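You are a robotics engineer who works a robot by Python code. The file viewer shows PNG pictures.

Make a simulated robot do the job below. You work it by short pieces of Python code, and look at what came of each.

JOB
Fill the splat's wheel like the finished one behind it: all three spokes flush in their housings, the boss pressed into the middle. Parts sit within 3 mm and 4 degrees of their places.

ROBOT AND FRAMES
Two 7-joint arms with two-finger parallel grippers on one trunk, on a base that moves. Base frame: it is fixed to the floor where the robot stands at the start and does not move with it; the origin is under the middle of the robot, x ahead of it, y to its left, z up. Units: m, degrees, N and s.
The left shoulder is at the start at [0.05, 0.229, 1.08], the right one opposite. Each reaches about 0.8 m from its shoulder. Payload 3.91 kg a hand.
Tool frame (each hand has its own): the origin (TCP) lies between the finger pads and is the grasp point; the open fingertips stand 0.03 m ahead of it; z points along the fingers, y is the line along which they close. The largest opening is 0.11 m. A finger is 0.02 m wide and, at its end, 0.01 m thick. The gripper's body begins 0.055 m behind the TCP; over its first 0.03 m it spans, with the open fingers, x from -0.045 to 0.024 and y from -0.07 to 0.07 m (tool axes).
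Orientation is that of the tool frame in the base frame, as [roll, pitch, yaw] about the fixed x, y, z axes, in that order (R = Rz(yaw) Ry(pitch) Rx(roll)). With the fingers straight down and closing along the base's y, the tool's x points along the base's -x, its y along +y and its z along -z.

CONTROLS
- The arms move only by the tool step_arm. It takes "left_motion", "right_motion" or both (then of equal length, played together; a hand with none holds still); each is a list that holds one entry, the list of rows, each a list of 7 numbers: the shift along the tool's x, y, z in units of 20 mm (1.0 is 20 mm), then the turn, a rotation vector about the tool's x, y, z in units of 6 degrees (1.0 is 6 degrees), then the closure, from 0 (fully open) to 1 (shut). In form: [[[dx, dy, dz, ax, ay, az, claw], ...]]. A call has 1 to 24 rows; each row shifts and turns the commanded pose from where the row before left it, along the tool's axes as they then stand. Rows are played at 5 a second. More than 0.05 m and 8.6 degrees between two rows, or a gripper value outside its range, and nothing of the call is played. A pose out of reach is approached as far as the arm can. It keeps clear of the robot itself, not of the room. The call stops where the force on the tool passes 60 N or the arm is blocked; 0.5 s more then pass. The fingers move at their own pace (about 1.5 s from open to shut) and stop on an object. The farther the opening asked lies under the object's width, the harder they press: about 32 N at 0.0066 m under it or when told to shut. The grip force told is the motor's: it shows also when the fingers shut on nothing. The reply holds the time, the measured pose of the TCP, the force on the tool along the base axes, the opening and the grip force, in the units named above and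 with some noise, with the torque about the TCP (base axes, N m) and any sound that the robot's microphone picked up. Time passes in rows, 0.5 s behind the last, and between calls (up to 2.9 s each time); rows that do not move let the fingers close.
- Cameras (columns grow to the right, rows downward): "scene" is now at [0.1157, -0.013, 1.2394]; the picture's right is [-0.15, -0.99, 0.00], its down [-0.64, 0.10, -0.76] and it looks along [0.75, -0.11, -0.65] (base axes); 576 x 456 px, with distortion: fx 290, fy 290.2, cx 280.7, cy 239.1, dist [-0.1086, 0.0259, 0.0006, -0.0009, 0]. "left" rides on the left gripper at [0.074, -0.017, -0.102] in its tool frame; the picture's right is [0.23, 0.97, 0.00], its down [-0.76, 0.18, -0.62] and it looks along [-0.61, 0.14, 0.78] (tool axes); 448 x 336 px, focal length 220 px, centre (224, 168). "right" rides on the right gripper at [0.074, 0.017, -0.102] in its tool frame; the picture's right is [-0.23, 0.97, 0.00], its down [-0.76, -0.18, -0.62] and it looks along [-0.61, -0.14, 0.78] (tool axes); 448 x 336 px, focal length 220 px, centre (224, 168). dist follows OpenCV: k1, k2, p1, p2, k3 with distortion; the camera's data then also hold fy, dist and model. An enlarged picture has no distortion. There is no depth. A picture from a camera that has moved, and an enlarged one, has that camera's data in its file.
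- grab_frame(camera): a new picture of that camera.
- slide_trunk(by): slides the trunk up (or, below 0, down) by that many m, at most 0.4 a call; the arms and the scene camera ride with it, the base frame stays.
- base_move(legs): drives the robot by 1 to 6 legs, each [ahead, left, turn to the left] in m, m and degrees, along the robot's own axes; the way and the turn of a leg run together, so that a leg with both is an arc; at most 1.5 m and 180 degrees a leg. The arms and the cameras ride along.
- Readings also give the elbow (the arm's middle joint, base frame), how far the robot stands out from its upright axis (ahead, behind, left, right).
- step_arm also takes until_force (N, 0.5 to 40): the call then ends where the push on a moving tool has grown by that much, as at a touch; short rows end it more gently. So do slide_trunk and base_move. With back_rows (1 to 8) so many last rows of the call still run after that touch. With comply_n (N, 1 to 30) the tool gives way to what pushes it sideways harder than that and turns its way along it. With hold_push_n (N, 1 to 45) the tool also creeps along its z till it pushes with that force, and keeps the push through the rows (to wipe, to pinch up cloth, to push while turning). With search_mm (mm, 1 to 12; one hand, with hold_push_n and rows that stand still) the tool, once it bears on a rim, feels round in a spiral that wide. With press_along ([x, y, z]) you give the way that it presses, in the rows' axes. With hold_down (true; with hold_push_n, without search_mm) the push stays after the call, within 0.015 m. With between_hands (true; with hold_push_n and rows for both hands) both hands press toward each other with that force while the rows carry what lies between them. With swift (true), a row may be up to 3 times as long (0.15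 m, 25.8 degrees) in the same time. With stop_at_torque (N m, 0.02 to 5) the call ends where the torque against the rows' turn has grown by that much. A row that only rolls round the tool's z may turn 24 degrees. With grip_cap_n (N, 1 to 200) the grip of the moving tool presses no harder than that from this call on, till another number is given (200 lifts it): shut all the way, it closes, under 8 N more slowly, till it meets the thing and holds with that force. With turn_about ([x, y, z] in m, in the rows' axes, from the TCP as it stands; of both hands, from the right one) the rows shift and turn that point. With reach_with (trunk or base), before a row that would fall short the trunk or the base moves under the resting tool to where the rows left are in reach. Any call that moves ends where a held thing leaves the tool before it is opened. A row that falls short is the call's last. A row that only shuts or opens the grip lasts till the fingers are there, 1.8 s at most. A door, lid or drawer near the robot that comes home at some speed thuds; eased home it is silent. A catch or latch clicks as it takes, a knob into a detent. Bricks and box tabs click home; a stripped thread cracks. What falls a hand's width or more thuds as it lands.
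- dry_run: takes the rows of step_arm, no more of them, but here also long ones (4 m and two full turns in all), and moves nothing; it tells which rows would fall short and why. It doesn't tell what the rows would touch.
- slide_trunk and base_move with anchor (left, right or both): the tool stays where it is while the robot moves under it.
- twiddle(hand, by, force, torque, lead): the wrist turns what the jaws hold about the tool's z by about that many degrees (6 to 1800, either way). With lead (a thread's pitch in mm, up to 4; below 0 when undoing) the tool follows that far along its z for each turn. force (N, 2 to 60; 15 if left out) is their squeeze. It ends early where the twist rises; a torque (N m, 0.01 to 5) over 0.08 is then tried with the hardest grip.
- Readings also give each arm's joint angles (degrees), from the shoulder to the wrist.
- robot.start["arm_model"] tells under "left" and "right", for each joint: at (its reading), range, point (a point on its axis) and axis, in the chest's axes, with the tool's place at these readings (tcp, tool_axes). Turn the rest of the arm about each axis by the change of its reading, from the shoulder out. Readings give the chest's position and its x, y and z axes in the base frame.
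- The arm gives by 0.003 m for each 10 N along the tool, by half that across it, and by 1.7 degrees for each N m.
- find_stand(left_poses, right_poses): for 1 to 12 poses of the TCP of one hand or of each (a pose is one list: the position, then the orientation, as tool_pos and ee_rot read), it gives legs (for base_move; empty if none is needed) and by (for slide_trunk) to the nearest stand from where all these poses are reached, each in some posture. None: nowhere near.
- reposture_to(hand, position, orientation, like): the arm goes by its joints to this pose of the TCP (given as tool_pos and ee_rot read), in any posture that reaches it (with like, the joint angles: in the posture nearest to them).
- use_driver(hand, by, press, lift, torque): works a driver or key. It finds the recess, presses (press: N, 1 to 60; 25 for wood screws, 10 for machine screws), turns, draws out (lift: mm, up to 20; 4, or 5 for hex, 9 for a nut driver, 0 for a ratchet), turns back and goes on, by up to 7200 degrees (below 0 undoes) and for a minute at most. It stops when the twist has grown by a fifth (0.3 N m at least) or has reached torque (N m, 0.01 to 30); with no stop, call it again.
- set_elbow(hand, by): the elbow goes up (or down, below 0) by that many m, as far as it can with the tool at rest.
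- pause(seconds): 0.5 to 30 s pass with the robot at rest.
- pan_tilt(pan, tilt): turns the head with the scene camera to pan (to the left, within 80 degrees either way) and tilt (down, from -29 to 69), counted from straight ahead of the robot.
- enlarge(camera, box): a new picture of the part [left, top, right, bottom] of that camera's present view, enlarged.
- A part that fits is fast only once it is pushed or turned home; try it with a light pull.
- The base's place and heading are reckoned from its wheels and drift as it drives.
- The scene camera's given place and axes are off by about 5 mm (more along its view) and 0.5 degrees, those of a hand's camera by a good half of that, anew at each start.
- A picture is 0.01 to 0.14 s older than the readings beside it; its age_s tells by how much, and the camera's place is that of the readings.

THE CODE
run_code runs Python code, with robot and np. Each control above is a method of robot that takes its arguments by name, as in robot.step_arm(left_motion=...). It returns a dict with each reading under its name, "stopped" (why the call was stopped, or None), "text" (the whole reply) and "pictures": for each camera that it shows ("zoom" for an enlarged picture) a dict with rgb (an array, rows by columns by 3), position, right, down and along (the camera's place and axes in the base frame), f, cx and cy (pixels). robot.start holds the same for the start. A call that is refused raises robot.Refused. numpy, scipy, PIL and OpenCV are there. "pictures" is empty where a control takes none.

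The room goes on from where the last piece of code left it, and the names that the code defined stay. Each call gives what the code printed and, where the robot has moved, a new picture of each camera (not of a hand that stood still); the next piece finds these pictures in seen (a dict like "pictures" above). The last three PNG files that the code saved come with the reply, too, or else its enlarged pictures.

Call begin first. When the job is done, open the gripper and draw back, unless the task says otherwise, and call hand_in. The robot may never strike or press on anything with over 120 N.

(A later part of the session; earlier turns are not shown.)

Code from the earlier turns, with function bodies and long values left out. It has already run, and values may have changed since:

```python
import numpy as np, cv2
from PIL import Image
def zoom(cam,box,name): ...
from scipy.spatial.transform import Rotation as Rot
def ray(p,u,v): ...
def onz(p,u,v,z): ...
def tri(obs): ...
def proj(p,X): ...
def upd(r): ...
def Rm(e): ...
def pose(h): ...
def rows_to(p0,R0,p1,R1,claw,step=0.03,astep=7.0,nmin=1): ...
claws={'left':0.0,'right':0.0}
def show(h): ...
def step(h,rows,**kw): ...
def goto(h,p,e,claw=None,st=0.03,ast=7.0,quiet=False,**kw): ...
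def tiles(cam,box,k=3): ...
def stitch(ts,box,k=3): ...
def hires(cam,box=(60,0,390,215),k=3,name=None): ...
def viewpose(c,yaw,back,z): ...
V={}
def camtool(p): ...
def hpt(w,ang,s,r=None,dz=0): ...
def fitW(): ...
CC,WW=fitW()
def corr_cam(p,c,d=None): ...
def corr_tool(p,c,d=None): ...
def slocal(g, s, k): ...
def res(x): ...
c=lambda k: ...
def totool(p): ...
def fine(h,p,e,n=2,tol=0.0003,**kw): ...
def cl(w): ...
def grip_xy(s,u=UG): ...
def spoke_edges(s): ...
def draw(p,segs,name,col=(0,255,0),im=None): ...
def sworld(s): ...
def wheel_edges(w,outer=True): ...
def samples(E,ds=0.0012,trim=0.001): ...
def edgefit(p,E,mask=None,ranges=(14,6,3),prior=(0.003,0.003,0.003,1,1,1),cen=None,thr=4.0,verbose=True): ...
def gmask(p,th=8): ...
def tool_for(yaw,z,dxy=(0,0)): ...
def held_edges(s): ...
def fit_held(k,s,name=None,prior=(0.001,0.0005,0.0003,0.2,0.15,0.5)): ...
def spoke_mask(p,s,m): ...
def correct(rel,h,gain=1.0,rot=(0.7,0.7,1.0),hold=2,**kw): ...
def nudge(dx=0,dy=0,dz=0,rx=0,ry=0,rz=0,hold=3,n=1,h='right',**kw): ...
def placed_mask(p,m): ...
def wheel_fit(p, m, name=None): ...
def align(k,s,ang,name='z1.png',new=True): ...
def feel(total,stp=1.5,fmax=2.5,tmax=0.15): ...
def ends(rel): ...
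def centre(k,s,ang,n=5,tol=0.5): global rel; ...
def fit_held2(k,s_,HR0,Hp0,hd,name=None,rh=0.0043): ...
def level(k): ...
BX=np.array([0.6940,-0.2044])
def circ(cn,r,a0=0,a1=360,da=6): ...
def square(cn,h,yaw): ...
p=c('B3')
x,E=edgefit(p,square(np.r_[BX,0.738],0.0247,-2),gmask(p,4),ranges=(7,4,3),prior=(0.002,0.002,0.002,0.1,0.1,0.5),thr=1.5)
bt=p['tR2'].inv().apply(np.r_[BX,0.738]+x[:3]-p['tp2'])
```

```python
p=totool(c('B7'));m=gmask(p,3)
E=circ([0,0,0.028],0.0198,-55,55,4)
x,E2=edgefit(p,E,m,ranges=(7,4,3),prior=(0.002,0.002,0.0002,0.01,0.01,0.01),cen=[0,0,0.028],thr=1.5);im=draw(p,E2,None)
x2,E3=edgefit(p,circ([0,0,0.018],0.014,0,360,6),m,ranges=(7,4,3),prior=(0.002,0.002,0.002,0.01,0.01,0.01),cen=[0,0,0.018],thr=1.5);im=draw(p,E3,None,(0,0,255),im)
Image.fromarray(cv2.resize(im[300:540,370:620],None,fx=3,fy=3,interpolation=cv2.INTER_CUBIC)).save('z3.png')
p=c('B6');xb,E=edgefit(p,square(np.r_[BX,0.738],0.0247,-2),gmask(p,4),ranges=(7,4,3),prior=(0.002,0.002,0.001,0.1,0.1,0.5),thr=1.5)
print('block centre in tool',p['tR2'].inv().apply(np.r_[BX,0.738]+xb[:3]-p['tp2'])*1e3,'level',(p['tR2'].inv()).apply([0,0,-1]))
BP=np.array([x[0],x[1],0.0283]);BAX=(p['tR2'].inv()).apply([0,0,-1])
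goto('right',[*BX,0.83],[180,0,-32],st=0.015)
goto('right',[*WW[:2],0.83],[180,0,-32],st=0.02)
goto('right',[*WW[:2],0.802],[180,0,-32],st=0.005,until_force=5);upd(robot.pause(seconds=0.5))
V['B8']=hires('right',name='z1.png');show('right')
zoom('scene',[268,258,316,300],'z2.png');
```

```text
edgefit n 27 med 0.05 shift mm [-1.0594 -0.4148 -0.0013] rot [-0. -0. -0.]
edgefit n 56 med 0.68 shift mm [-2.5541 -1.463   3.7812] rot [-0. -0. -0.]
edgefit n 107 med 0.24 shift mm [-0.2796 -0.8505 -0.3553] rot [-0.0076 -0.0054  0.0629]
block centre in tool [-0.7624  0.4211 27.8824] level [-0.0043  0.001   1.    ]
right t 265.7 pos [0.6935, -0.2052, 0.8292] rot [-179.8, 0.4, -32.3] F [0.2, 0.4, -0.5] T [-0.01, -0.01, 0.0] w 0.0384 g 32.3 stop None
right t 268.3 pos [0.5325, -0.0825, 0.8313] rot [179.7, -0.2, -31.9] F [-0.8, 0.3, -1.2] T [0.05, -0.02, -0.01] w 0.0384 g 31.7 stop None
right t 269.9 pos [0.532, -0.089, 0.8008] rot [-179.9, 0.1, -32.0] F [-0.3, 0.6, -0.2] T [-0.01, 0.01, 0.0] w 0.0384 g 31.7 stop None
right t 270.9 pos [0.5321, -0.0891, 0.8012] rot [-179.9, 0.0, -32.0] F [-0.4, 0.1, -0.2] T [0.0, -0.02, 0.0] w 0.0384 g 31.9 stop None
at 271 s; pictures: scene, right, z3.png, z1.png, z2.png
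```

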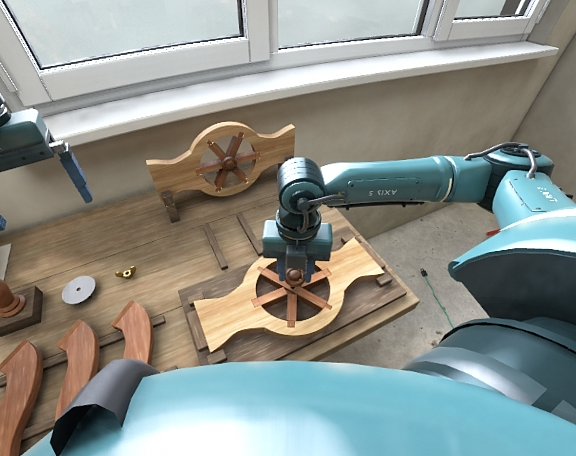

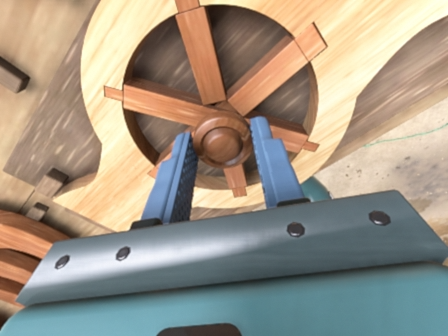

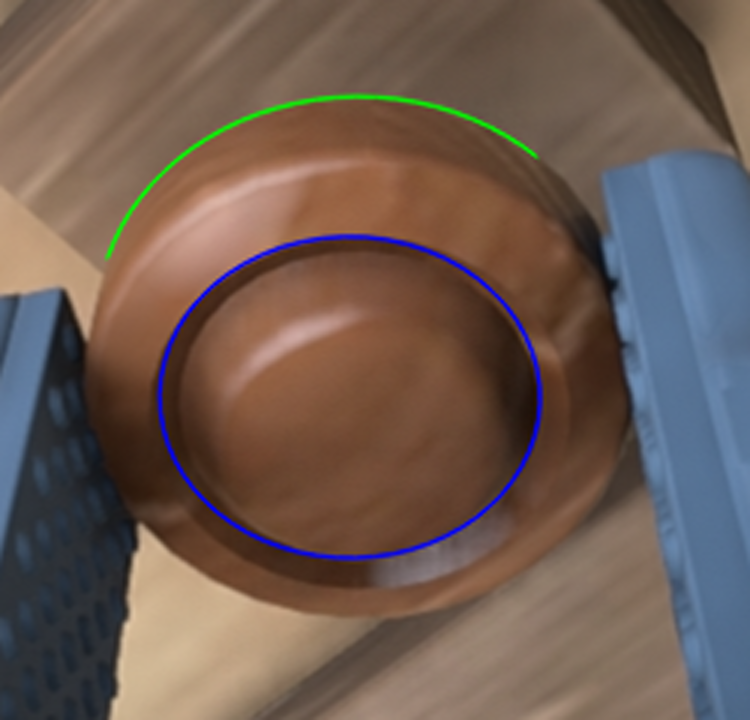

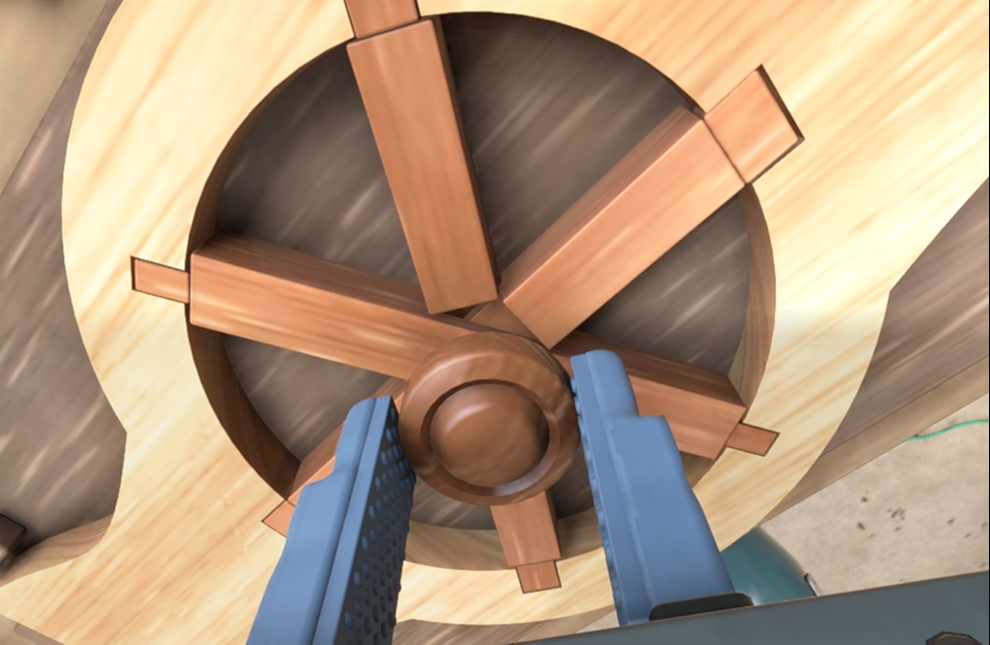

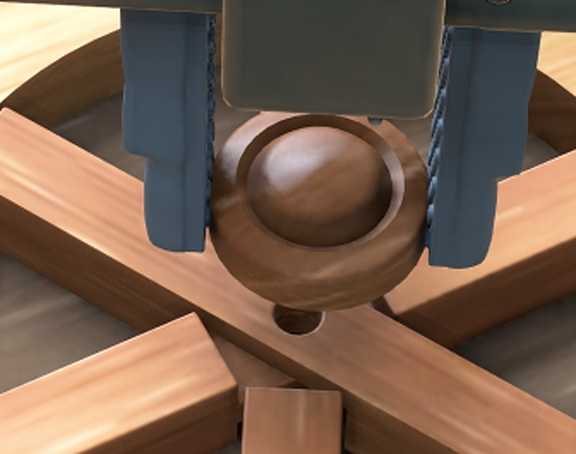

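```python
BP=np.array([-0.0009,-0.0003,0.0282])
p=c('w2');x,E=wheel_fit(p,placed_mask(p,gmask(p)))
cw=WW[:3]+x[:3];xh,Eh=edgefit(p,circ(cw,0.0043,0,360,20),None,ranges=(4,3),prior=(0.002,0.002,0.0001,0.01,0.01,0.01),cen=cw);HO=xh[:3]*[1,1,0]
print('hole offset',HO*1e3,(onz(p,484,360,cw[2])-cw)*1e3)
def balign(k,name='z1.png',new=True):
    if new: V[k]=hires('right')
    p=c(k);m=placed_mask(p,gmask(p));cv2.circle(m,(490,420),105,1,-1)
    x,E=wheel_fit(p,m)
    Rw=Rot.from_rotvec(x[3:]);pw=WW[:3]+x[:3]+HO
    b=p['tR2'].apply(BP)+p['tp2'];ax=Rw.inv().apply(p['tR2'].apply(BAX));tip=Rw.inv().apply(b-pw)+ax*0.019
    Ry=Rot.from_euler('z',-32,degrees=True)*Rm([180,0,0])
    e=Ry.inv().apply(tip)*1e3;tilt=np.degrees(Ry.inv().apply(ax)[:2])
    print('tip off hole (tool axes, mm)',e.round(2),'head height',round(Rw.inv().apply(b-pw)[2]*1e3,2),'tilt',tilt.round(2))
    draw(p,E+circ(pw,0.0043,0,360,20),name,(0,0,255));return e,tilt
e,tilt=balign('B8',new=False)
nudge(dx=-e[0]*0.85,dy=-e[1]*0.85,dz=-e[2]-6,n=3)
e,tilt=balign('B9')
for i in range(4):
    if np.hypot(*e[:2])<0.5: break
    nudge(dx=-e[0]*0.55,dy=-e[1]*0.55,dz=max(0,-e[2]-3)*0.7,n=2)
    e,tilt=balign('B9')
zoom('scene',[268,258,316,300],'z2.png');
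```

```text
edgefit n 452 med 0.23 shift mm [-0.0813 -0.2151  0.2046] rot [ 0.0272  0.0057 -0.0361]
edgefit n 18 med 0.53 shift mm [-0.1491  0.2155  0.0021] rot [-0.  0.  0.]
hole offset [-0.1491  0.2155  0.    ] [-0.1014  0.1656  0.    ]
edgefit n 331 med 0.01 shift mm [-0.0368 -0.2035 -0.3166] rot [ 0.0107  0.0606 -0.0955]
tip off hole (tool axes, mm) [ 2.52  3.   -9.24] head height 28.24 tilt [-0.12 -0.12]
pos [0.5311, -0.0836, 0.7992] [-179.9, 0.0, -32.0] Ftool [0.1 0.7 0.3] Ttool [-0.01 -0.02 -0.04] w 0.0384 
edgefit n 303 med 0.01 shift mm [ 0.0156  0.0186 -0.211 ] rot [-0.1758  0.0772 -0.0303]
tip off hole (tool axes, mm) [ 0.5  -0.08 -6.48] head height 25.48 tilt [-0.12 -0.13]
pos [0.5326, -0.0832, 0.7956] [-179.9, 0.0, -32.0] Ftool [-1.1  0.5  1.2] Ttool [-0.    0.01 -0.02] w 0.0384 
edgefit n 308 med 0.02 shift mm [0.0665 0.2881 0.4713] rot [-0.0354  0.1061 -0.0667]
tip off hole (tool axes, mm) [ 0.65  0.06 -4.46] head height 23.46 tilt [-0.12 -0.14]
pos [0.5325, -0.0856, 0.7957] [-179.9, 0.0, -32.0] Ftool [-0.2 -0.1 -0.6] Ttool [ 0.01 -0.02 -0.02] w 0.0384 
edgefit n 314 med 0.02 shift mm [0.1741 0.0214 0.2642] rot [-0.0363  0.103   0.0006]
tip off hole (tool axes, mm) [ 0.62  0.02 -3.46] head height 22.46 tilt [-0.12 -0.12]
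pos [0.5315, -0.0841, 0.7941] [-179.9, 0.0, -32.0] Ftool [-0.2  0.4  0.7] Ttool [-0.03  0.02 -0.02] w 0.0384 
edgefit n 293 med 0.02 shift mm [-0.1136  0.23   -0.3003] rot [-0.0922  0.091  -0.0328]
tip off hole (tool axes, mm) [ 0.14 -0.04 -2.48] head height 21.48 tilt [-0.13 -0.13]
at 278 s; pictures: scene, right, z1.png, z2.png
```

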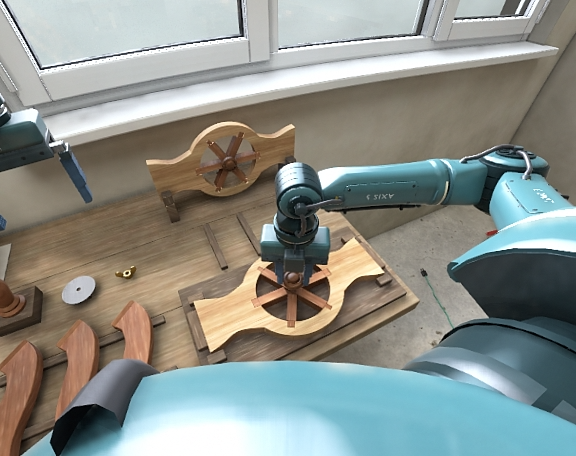

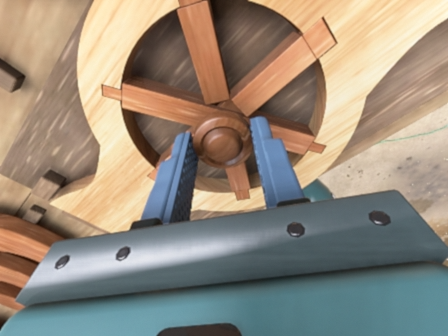

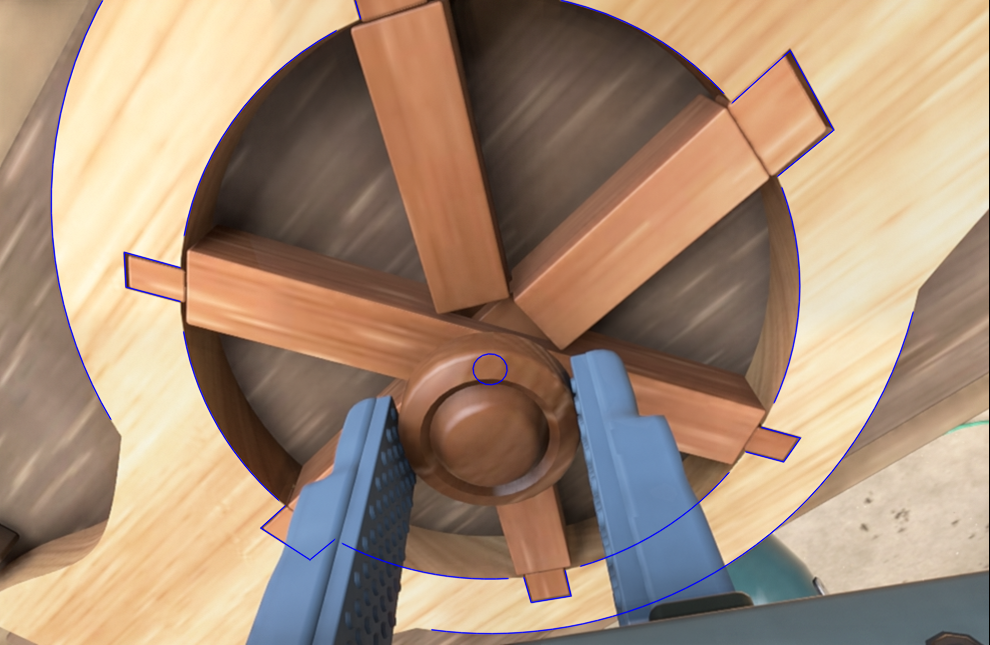

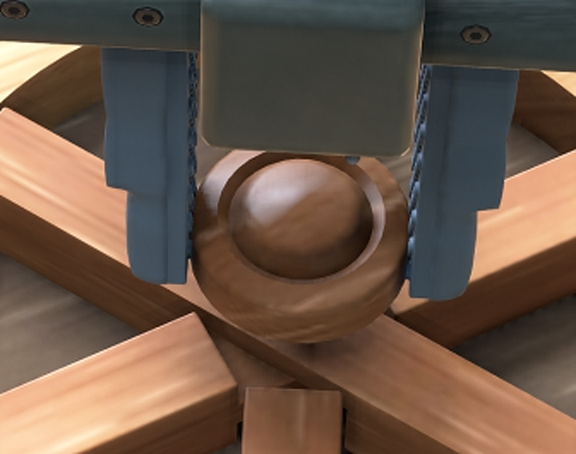

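```python
ok=feel(18,1.5,fmax=4,tmax=0.3)
e,tilt=balign('B10')
zoom('scene',[268,262,316,304],'z2.png');
```

```text
pos [0.5312, -0.0855, 0.7921] [-179.9, 0.0, -32.0] Ftool [ 0.2 -0.7 -0.2] Ttool [-0.    0.01 -0.01] w 0.0384 
pos [0.5305, -0.0841, 0.7927] [-179.9, 0.1, -32.0] Ftool [ 0.4 -0.  -0.6] Ttool [ 0.01 -0.01 -0.02] w 0.0384 
pos [0.5299, -0.084, 0.7903] [-179.9, -0.1, -31.8] Ftool [ 2.3 -0.3 -1.2] Ttool [0.02 0.06 0.04] w 0.0384 
pos [0.5306, -0.0843, 0.7902] [-179.9, -0.1, -31.8] Ftool [ 0.6 -0.4 -1.6] Ttool [-0.    0.09 -0.  ] w 0.0384 
pos [0.5302, -0.0841, 0.7894] [-179.9, -0.2, -31.8] Ftool [ 3.2  0.6 -2.2] Ttool [0.01 0.13 0.01] w 0.0384 
pos [0.5314, -0.0829, 0.7874] [-179.9, -0.2, -31.8] Ftool [ 2.6  0.5 -0.8] Ttool [-0.02  0.12  0.01] w 0.0384 
pos [0.5311, -0.0834, 0.7851] [-179.9, -0.2, -31.8] Ftool [ 2.5  0.4 -1.5] Ttool [ 0.04  0.12 -0.02] w 0.0384 
pos [0.5315, -0.084, 0.7842] [-179.9, -0.2, -31.8] Ftool [ 2.6 -0.4 -2. ] Ttool [-0.02  0.07  0.04] w 0.0384 
pos [0.5305, -0.0847, 0.7814] [-179.9, 0.0, -31.8] Ftool [ 1.7 -0.3 -0.8] Ttool [-0.01  0.03 -0.03] w 0.0384 
pos [0.5314, -0.0835, 0.7805] [180.0, 0.0, -31.8] Ftool [ 1.4  1.6 -1.2] Ttool [-0.07  0.06 -0.04] w 0.0384 
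pos [0.5325, -0.0847, 0.7792] [-179.9, -0.2, -31.8] Ftool [ 2.6  1.3 -0.9] Ttool [ 0.    0.08 -0.  ] w 0.0384 
pos [0.5306, -0.0844, 0.7778] [-179.9, 0.0, -31.8] Ftool [ 1.   0.3 -0.5] Ttool [-0.01 -0.   -0.05] w 0.0384 
edgefit n 300 med 0.01 shift mm [0.0491 0.0276 0.0652] rot [-0.0728  0.0654 -0.0602]
tip off hole (tool axes, mm) [-0.03 -0.32 14.17] head height 4.83 tilt [-0.08 -0.11]
at 289 s; pictures: scene, right, z1.png, z2.png
```

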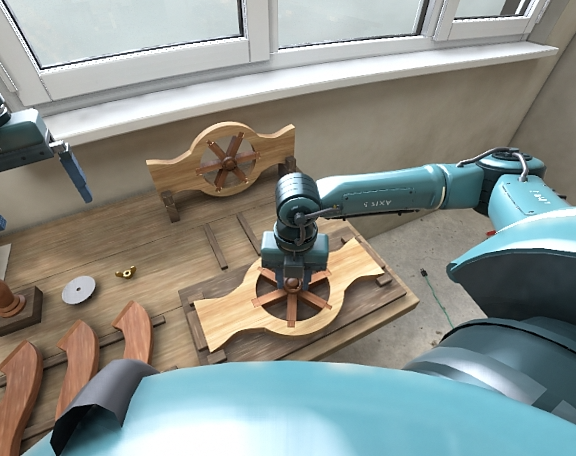

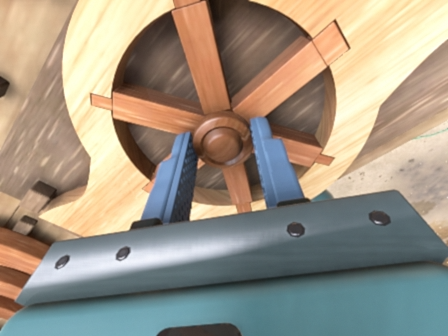

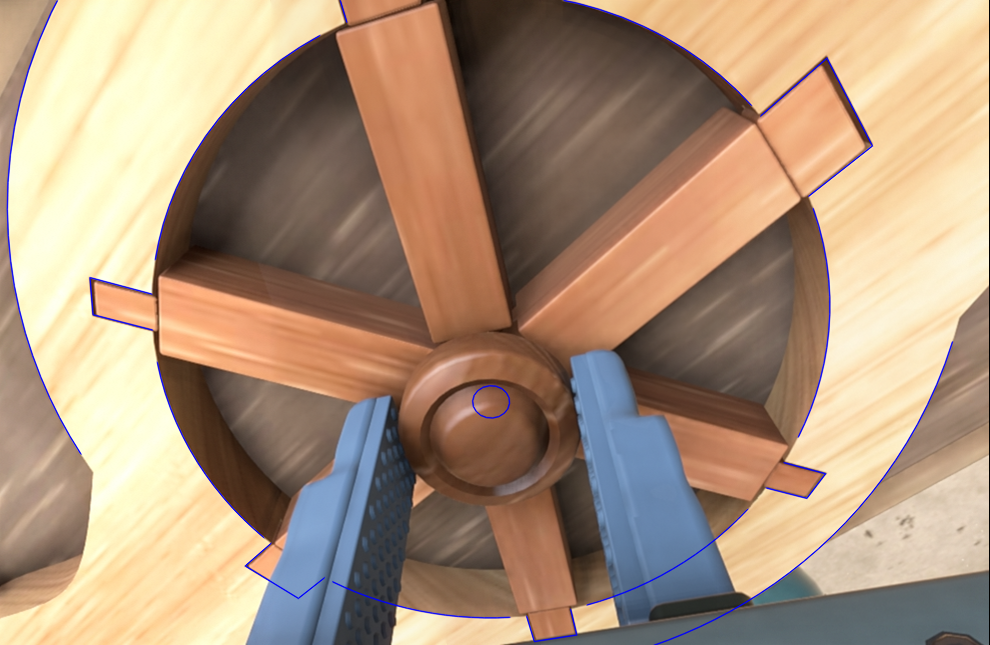

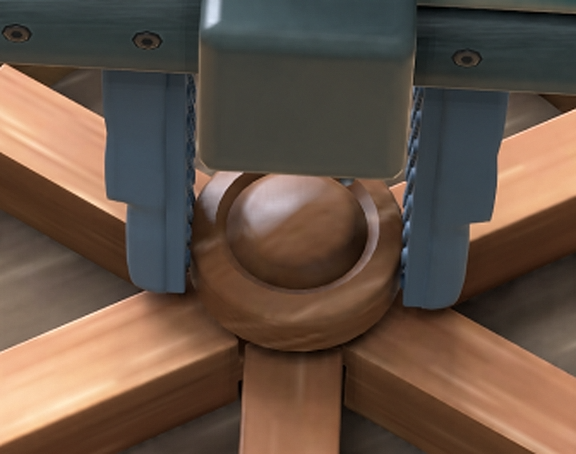

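```python
def sounds(r):
    for l in r['text'].split('\n'):
        if any(w in l.lower() for w in('sound','click','thud','crack','heard','microph')): print('   >>',l)
_step=step
def step(h,rows,**kw):
    r=_step(h,rows,**kw);sounds(r);return r
nudge(dx=0.3)
ok=feel(11,1.0,fmax=12,tmax=0.5)
e,tilt=balign('B11')
zoom('scene',[268,262,316,304],'z2.png');
```

```text
pos [0.5315, -0.084, 0.7759] [-179.9, 0.0, -31.8] Ftool [ 0.3 -0.2 -0.4] Ttool [0.   0.02 0.02] w 0.0384 
pos [0.5326, -0.0845, 0.7757] [-179.9, 0.0, -31.8] Ftool [ 0.2  0.6 -0. ] Ttool [0.02 0.02 0.01] w 0.0384 
pos [0.5312, -0.0843, 0.7742] [-179.9, 0.0, -31.8] Ftool [ 0.3 -0.3 -0.6] Ttool [-0.01  0.04 -0.02] w 0.0384 
pos [0.5318, -0.0841, 0.7731] [-179.9, 0.0, -31.8] Ftool [ 0.2  0.2 -0.9] Ttool [-0.03 -0.04  0.02] w 0.0384 
   >> heard: snap
pos [0.5318, -0.0843, 0.7729] [-179.9, -0.1, -31.8] Ftool [ 2.6  0.8 -1.7] Ttool [0.   0.04 0.01] w 0.0384 
pos [0.5318, -0.0843, 0.7729] [-179.8, -0.1, -31.8] Ftool [ 2.2  1.2 -5.3] Ttool [-0.02  0.   -0.01] w 0.0384 
pos [0.5317, -0.0843, 0.7729] [-179.8, -0.1, -31.8] Ftool [ 1.7  2.1 -7.5] Ttool [-0.02  0.01  0.01] w 0.0384 
pos [0.5318, -0.0843, 0.7728] [-179.8, -0.1, -31.8] Ftool [ 0.   2.7 -8.7] Ttool [-0.01 -0.02  0.03] w 0.0384 
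pos [0.5319, -0.0842, 0.7729] [180.0, -0.1, -31.8] Ftool [ -1.5   6.  -12.3] Ttool [-0.09 -0.01  0.03] w 0.0384 
contact after 8.0
edgefit n 249 med 0.02 shift mm [ 0.2328 -0.0819 -0.135 ] rot [-0.0797  0.0971 -0.1109]
tip off hole (tool axes, mm) [ 0.21 -0.21 18.7 ] head height 0.3 tilt [ 0.02 -0.03]
at 297 s; pictures: scene, right, z1.png, z2.png
```

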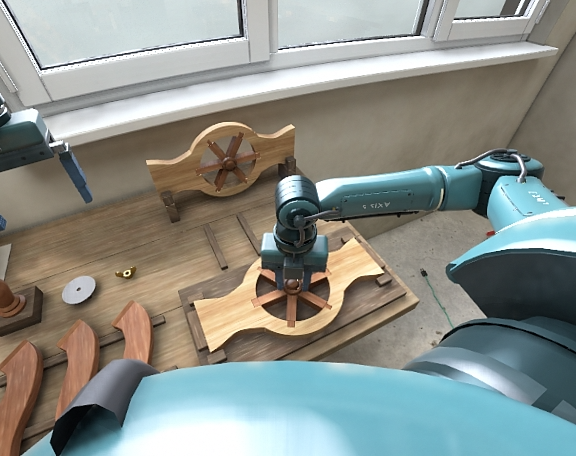

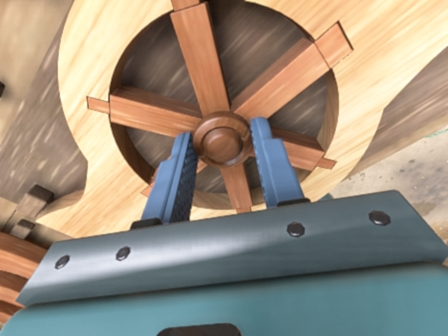

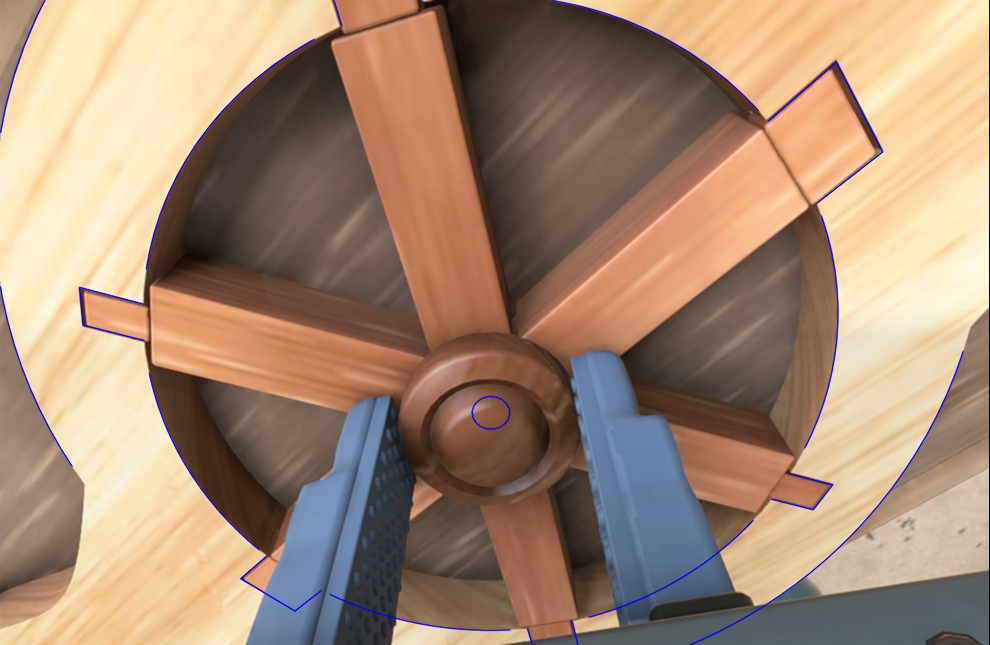

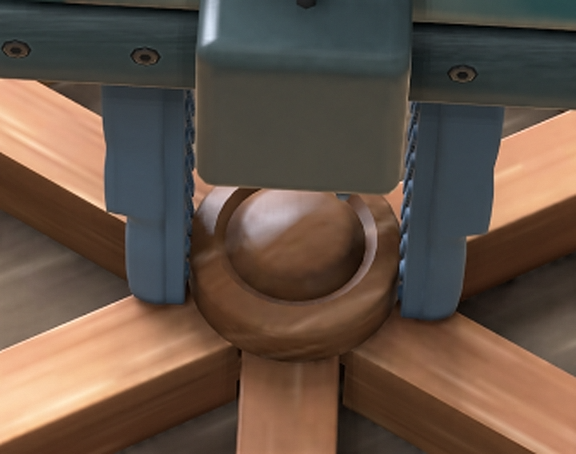

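```python
nudge(dz=-3.0,n=3)
for i in range(5):
    F,T=nudge(dz=-0.6,hold=4)
    if F[2]>2.5: break
e,tilt=balign('B12')
zoom('scene',[245,245,341,335],'z2.png');
```

```text
pos [0.5319, -0.0842, 0.7729] [-179.9, 0.0, -31.8] Ftool [-0.8  1.3 -4.7] Ttool [ 0.02 -0.    0.03] w 0.0384 
pos [0.5318, -0.0842, 0.7729] [-179.9, -0.1, -31.8] Ftool [ 3.   0.3 -2.1] Ttool [ 0.01  0.06 -0.  ] w 0.0384 
pos [0.5317, -0.0842, 0.7729] [-179.9, -0.1, -31.9] Ftool [ 2.2  0.  -0.4] Ttool [0.02 0.06 0.04] w 0.0384 
pos [0.5318, -0.0843, 0.7735] [-179.9, 0.0, -31.8] Ftool [0.5 0.5 0.9] Ttool [ 0.03  0.06 -0.02] w 0.0384 
pos [0.5318, -0.0843, 0.7735] [-179.9, 0.0, -31.8] Ftool [0.4 0.2 1.1] Ttool [0.   0.02 0.04] w 0.0384 
pos [0.5317, -0.084, 0.7749] [-179.9, 0.0, -31.8] Ftool [ 0.4 -0.1  1.5] Ttool [ 0.01  0.01 -0.04] w 0.0384 
edgefit n 258 med 0.01 shift mm [ 0.2357 -0.1394  0.2119] rot [0.017  0.1045 0.0292]
tip off hole (tool axes, mm) [ 0.19 -0.07 17.34] head height 1.66 tilt [-0.12 -0.13]
at 305 s; pictures: scene, z1.png, z2.png
```

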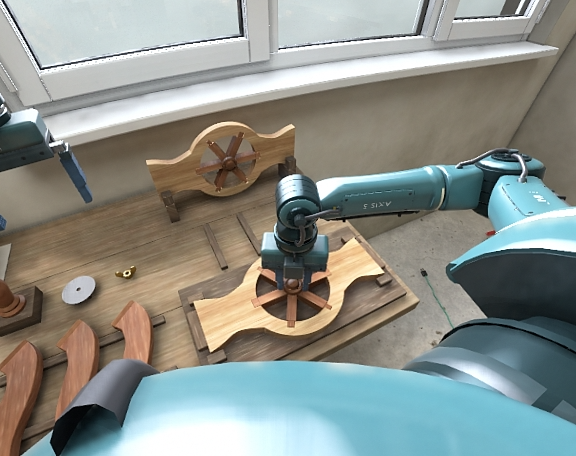

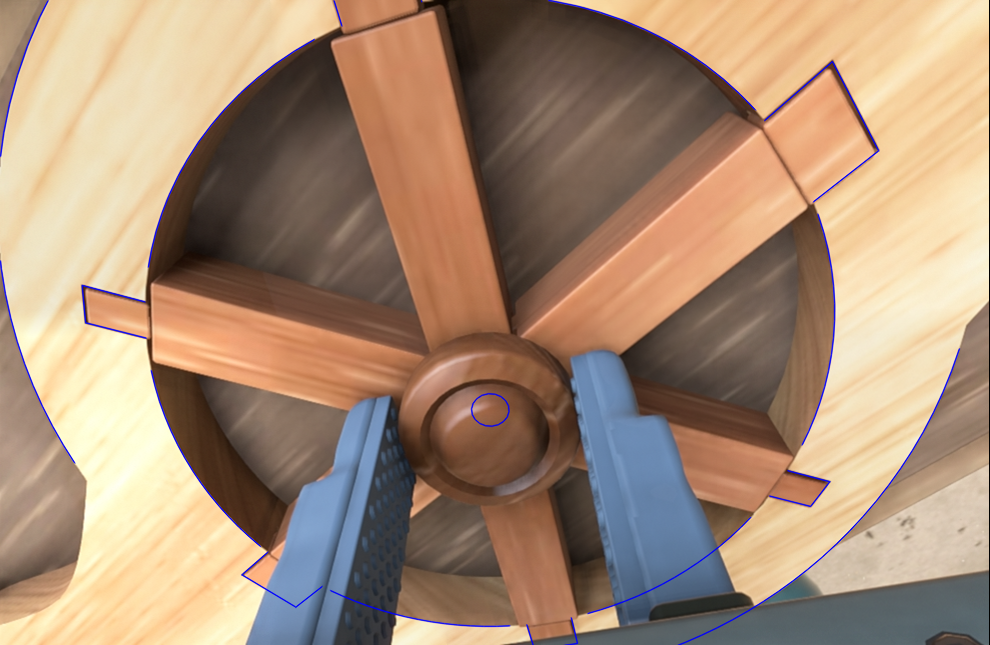

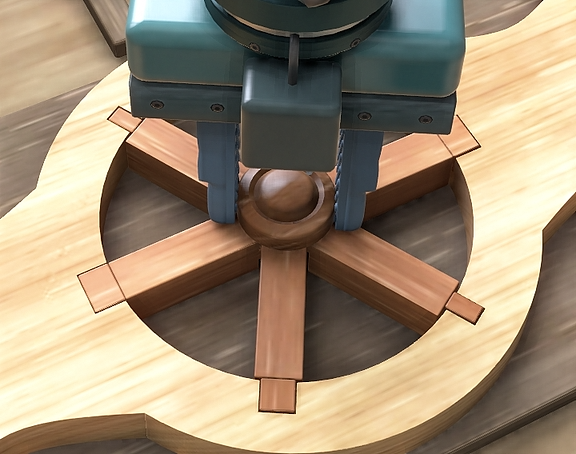

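```python
ok=feel(8,1.0,fmax=11,tmax=0.5)
e,tilt=balign('B13')
nudge(dz=-2.2,n=2)
step('right',[[0,0,0,0,0,0,cl(0.055)]]*5);show('right')
step('right',[[0,0,-0.2,0,0,0,cl(0.055)]]*5+[[0,0,-1,0,0,0,cl(0.055)]]*2);show('right')
goto('right',viewpose(WW,88,0.015,0.83),[180,0,88],claw=0.0);upd(robot.pause(seconds=0.7))
V['w3']=hires('right',name='z1.png')
```

```text
pos [0.5329, -0.0838, 0.7734] [-179.9, 0.0, -31.8] Ftool [-0.1  0.1  0.9] Ttool [ 0.01  0.02 -0.02] w 0.0384 
pos [0.5329, -0.0838, 0.7733] [-179.9, 0.0, -31.8] Ftool [-0.6  0.8 -2.7] Ttool [ 0.03  0.03 -0.01] w 0.0384 
pos [0.5329, -0.0838, 0.7733] [-179.9, 0.0, -31.8] Ftool [ 0.3  0.3 -1.8] Ttool [-0.02  0.02  0.02] w 0.0384 
pos [0.5329, -0.0838, 0.7732] [-179.8, 0.0, -31.8] Ftool [ 0.1  1.3 -7.4] Ttool [-0.   -0.02  0.04] w 0.0384 
pos [0.5328, -0.0838, 0.7732] [-179.8, -0.1, -31.8] Ftool [ 1.8  1.8 -9. ] Ttool [ 0.01 -0.03 -0.01] w 0.0384 
pos [0.5328, -0.0837, 0.7732] [-179.8, -0.2, -31.8] Ftool [  1.7   1.6 -12.2] Ttool [ 0.01 -0.03 -0.03] w 0.0384 
contact after 6.0
edgefit n 245 med 0.01 shift mm [-0.161   0.1078 -0.1322] rot [-0.1234  0.0393 -0.0292]
tip off hole (tool axes, mm) [ 0.28 -0.18 18.73] head height 0.27 tilt [ 0.1  -0.24]
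pos [0.5329, -0.0837, 0.7732] [-179.8, 0.0, -31.8] Ftool [-0.3  1.1 -5.1] Ttool [ 0.01  0.02 -0.  ] w 0.0384 
right t 313.6 pos [0.5328, -0.0838, 0.7734] rot [-179.9, 0.0, -31.8] F [-0.1, 0.1, 0.3] T [0.02, 0.0, 0.0] w 0.0545 g 0.1 stop None
right t 315.5 pos [0.5325, -0.0842, 0.8286] rot [-179.9, 0.0, -31.8] F [-0.2, 0.1, 0.6] T [0.01, 0.0, 0.0] w 0.0545 g 0.1 stop None
right t 319.4 pos [0.532, -0.0701, 0.8322] rot [179.9, 0.0, 88.2] F [0.7, 0.1, 0.5] T [0.03, -0.01, 0.02] w 0.1098 g 0.1 stop None
at 321 s; pictures: scene, right, z1.png
```

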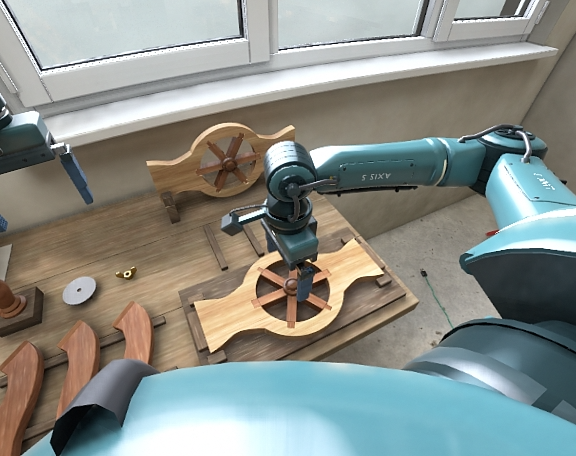

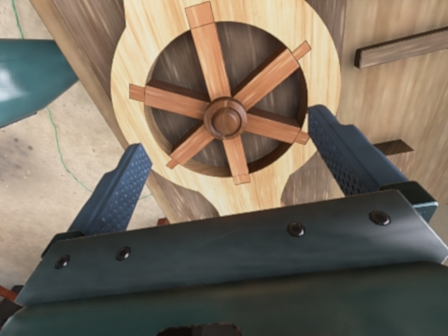

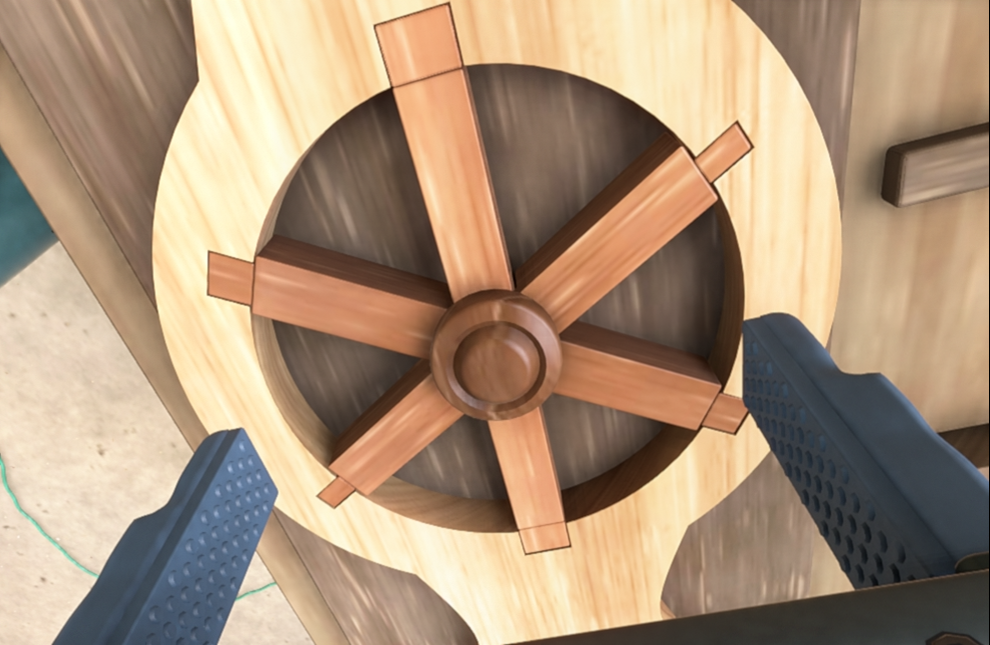

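```python
goto('right',viewpose(WW,-32,0.015,0.83),[180,0,-32]);upd(robot.pause(seconds=0.7))
V['w4']=hires('right',name='z1.png')
# spoke tenon outlines against the housing outlines, in two views
for s_,ang in(('M',-30),('F',90),('N',30)):
    for end in(ang,ang+180):
        obs=[]
        for k in('w3','w4'):
            p=c(k)
            if k+'x' not in V: V[k+'x']=wheel_fit(p,placed_mask(p,gmask(p)))[0]
            x=V[k+'x'];Rw=Rot.from_rotvec(x[3:])*Rot.from_euler('z',end+WW[3],degrees=True);pw=WW[:3]+x[:3]
            q=dict(p,position=Rw.inv().apply(p['position']-pw),right=Rw.inv().apply(p['right']),down=Rw.inv().apply(p['down']),along=Rw.inv().apply(p['along']))
            E=[(np.array([0.03,v*0.0087,0]),np.array([0.072,v*0.0087,0])) for v in(1,-1)]
            xx,_=edgefit(q,E,gmask(p),ranges=(4,3),prior=(1e-5,0.002,1e-5,0.001,0.001,0.001),thr=2,verbose=False)
            obs.append((xx[1],(q['position'][1])/q['position'][2]))
        A=np.array([[1,-o[1]] for o in obs]);sol=np.linalg.lstsq(A,np.array([o[0] for o in obs]),rcond=None)[0]
        print(s_,end,'side offset, height mm',(sol*1e3).round(2),'slopes',[round(o[1],2) for o in obs])
goto('right',[0.50,-0.20,0.93],[180,0,30])
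goto('right',[0.50,-0.30,1.0],[180,0,90]);upd(robot.pause(seconds=1.0));show('right')
zoom('scene',[245,248,341,332],'z2.png');zoom('scene',[185,125,275,200],'z3.png');
```

```text
right t 324.6 pos [0.5453, -0.0944, 0.8301] rot [-179.7, 0.1, -32.5] F [-0.1, -0.4, 0.2] T [0.02, -0.01, -0.02] w 0.1098 g 0.1 stop None
edgefit n 438 med 0.23 shift mm [-0.12   -0.2419 -0.4736] rot [ 0.048  -0.1022 -0.0217]
edgefit n 403 med 0.01 shift mm [-0.0069  0.2175 -0.2149] rot [-0.0865  0.079   0.0605]
M -30 side offset, height mm [ 0.23 -0.32] slopes [np.float64(0.46), np.float64(-0.11)]
M 150 side offset, height mm [-0.05 -0.24] slopes [np.float64(-0.46), np.float64(0.11)]
F 90 side offset, height mm [ 0.3  -1.12] slopes [np.float64(-0.1), np.float64(-0.37)]
F 270 side offset, height mm [-0.08 -0.67] slopes [np.float64(0.1), np.float64(0.37)]
N 30 side offset, height mm [ 0.18 -0.57] slopes [np.float64(0.36), np.float64(-0.48)]
N 210 side offset, height mm [-0.15 -0.4 ] slopes [np.float64(-0.36), np.float64(0.48)]
right t 327.9 pos [0.4979, -0.1981, 0.9309] rot [179.7, 0.0, 30.2] F [-0.4, -0.3, 0.1] T [-0.02, -0.04, 0.0] w 0.1098 g 0.0 stop None
right t 330.2 pos [0.5013, -0.3023, 0.9989] rot [180.0, -0.1, 90.0] F [0.3, 0.6, 0.4] T [0.0, -0.02, 0.03] w 0.1098 g 0.1 stop None
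right t 331.2 pos [0.5012, -0.3021, 0.9987] rot [-179.9, -0.1, 89.7] F [0.3, -0.2, 0.2] T [-0.02, 0.03, 0.0] w 0.1098 g 0.0 stop None
at 331 s; pictures: scene, right, z1.png, z2.png, z3.png
```

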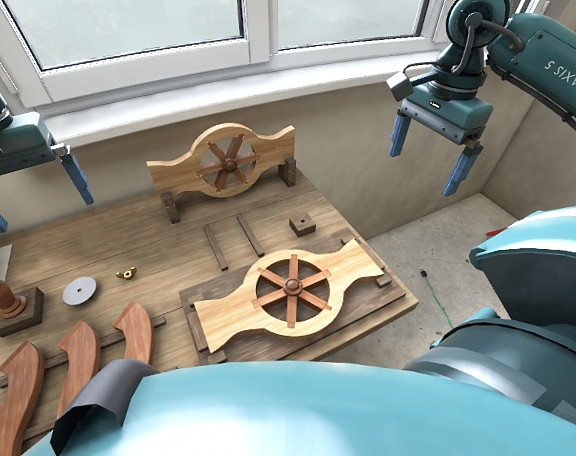

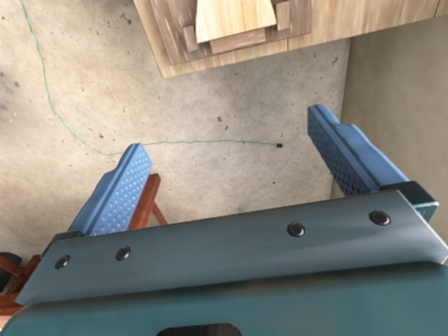

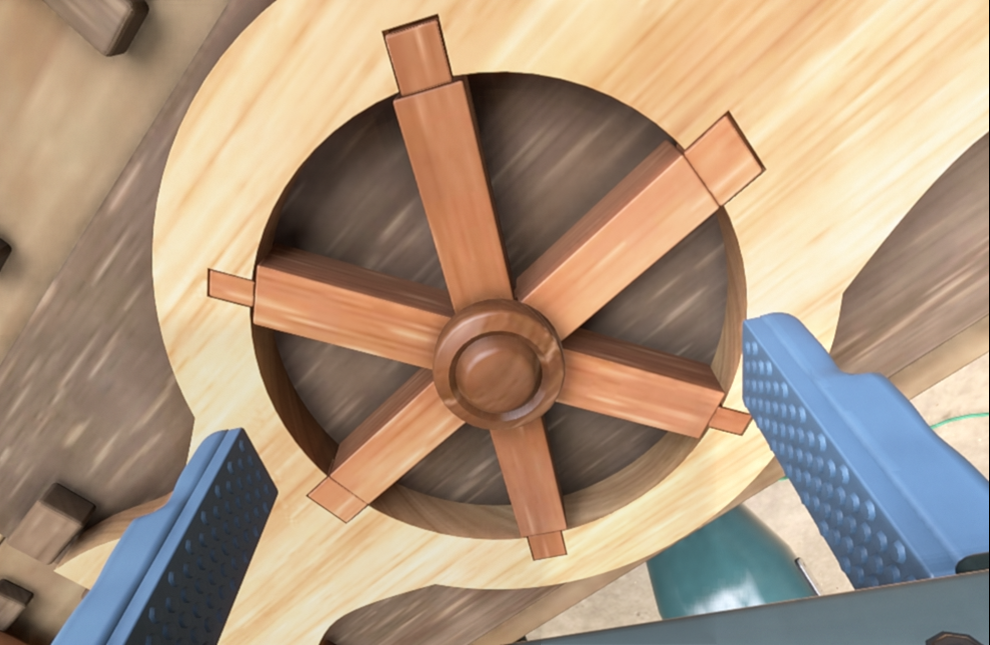

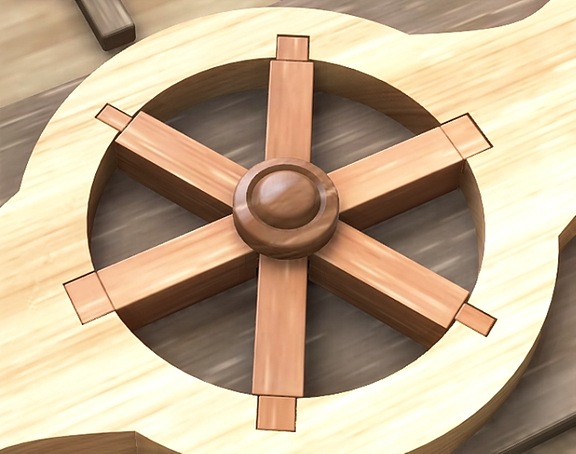

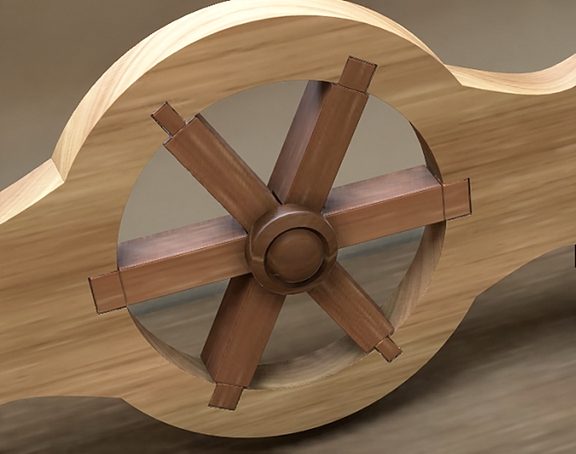

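Request:
hand_in()

```text
Handed in.
```

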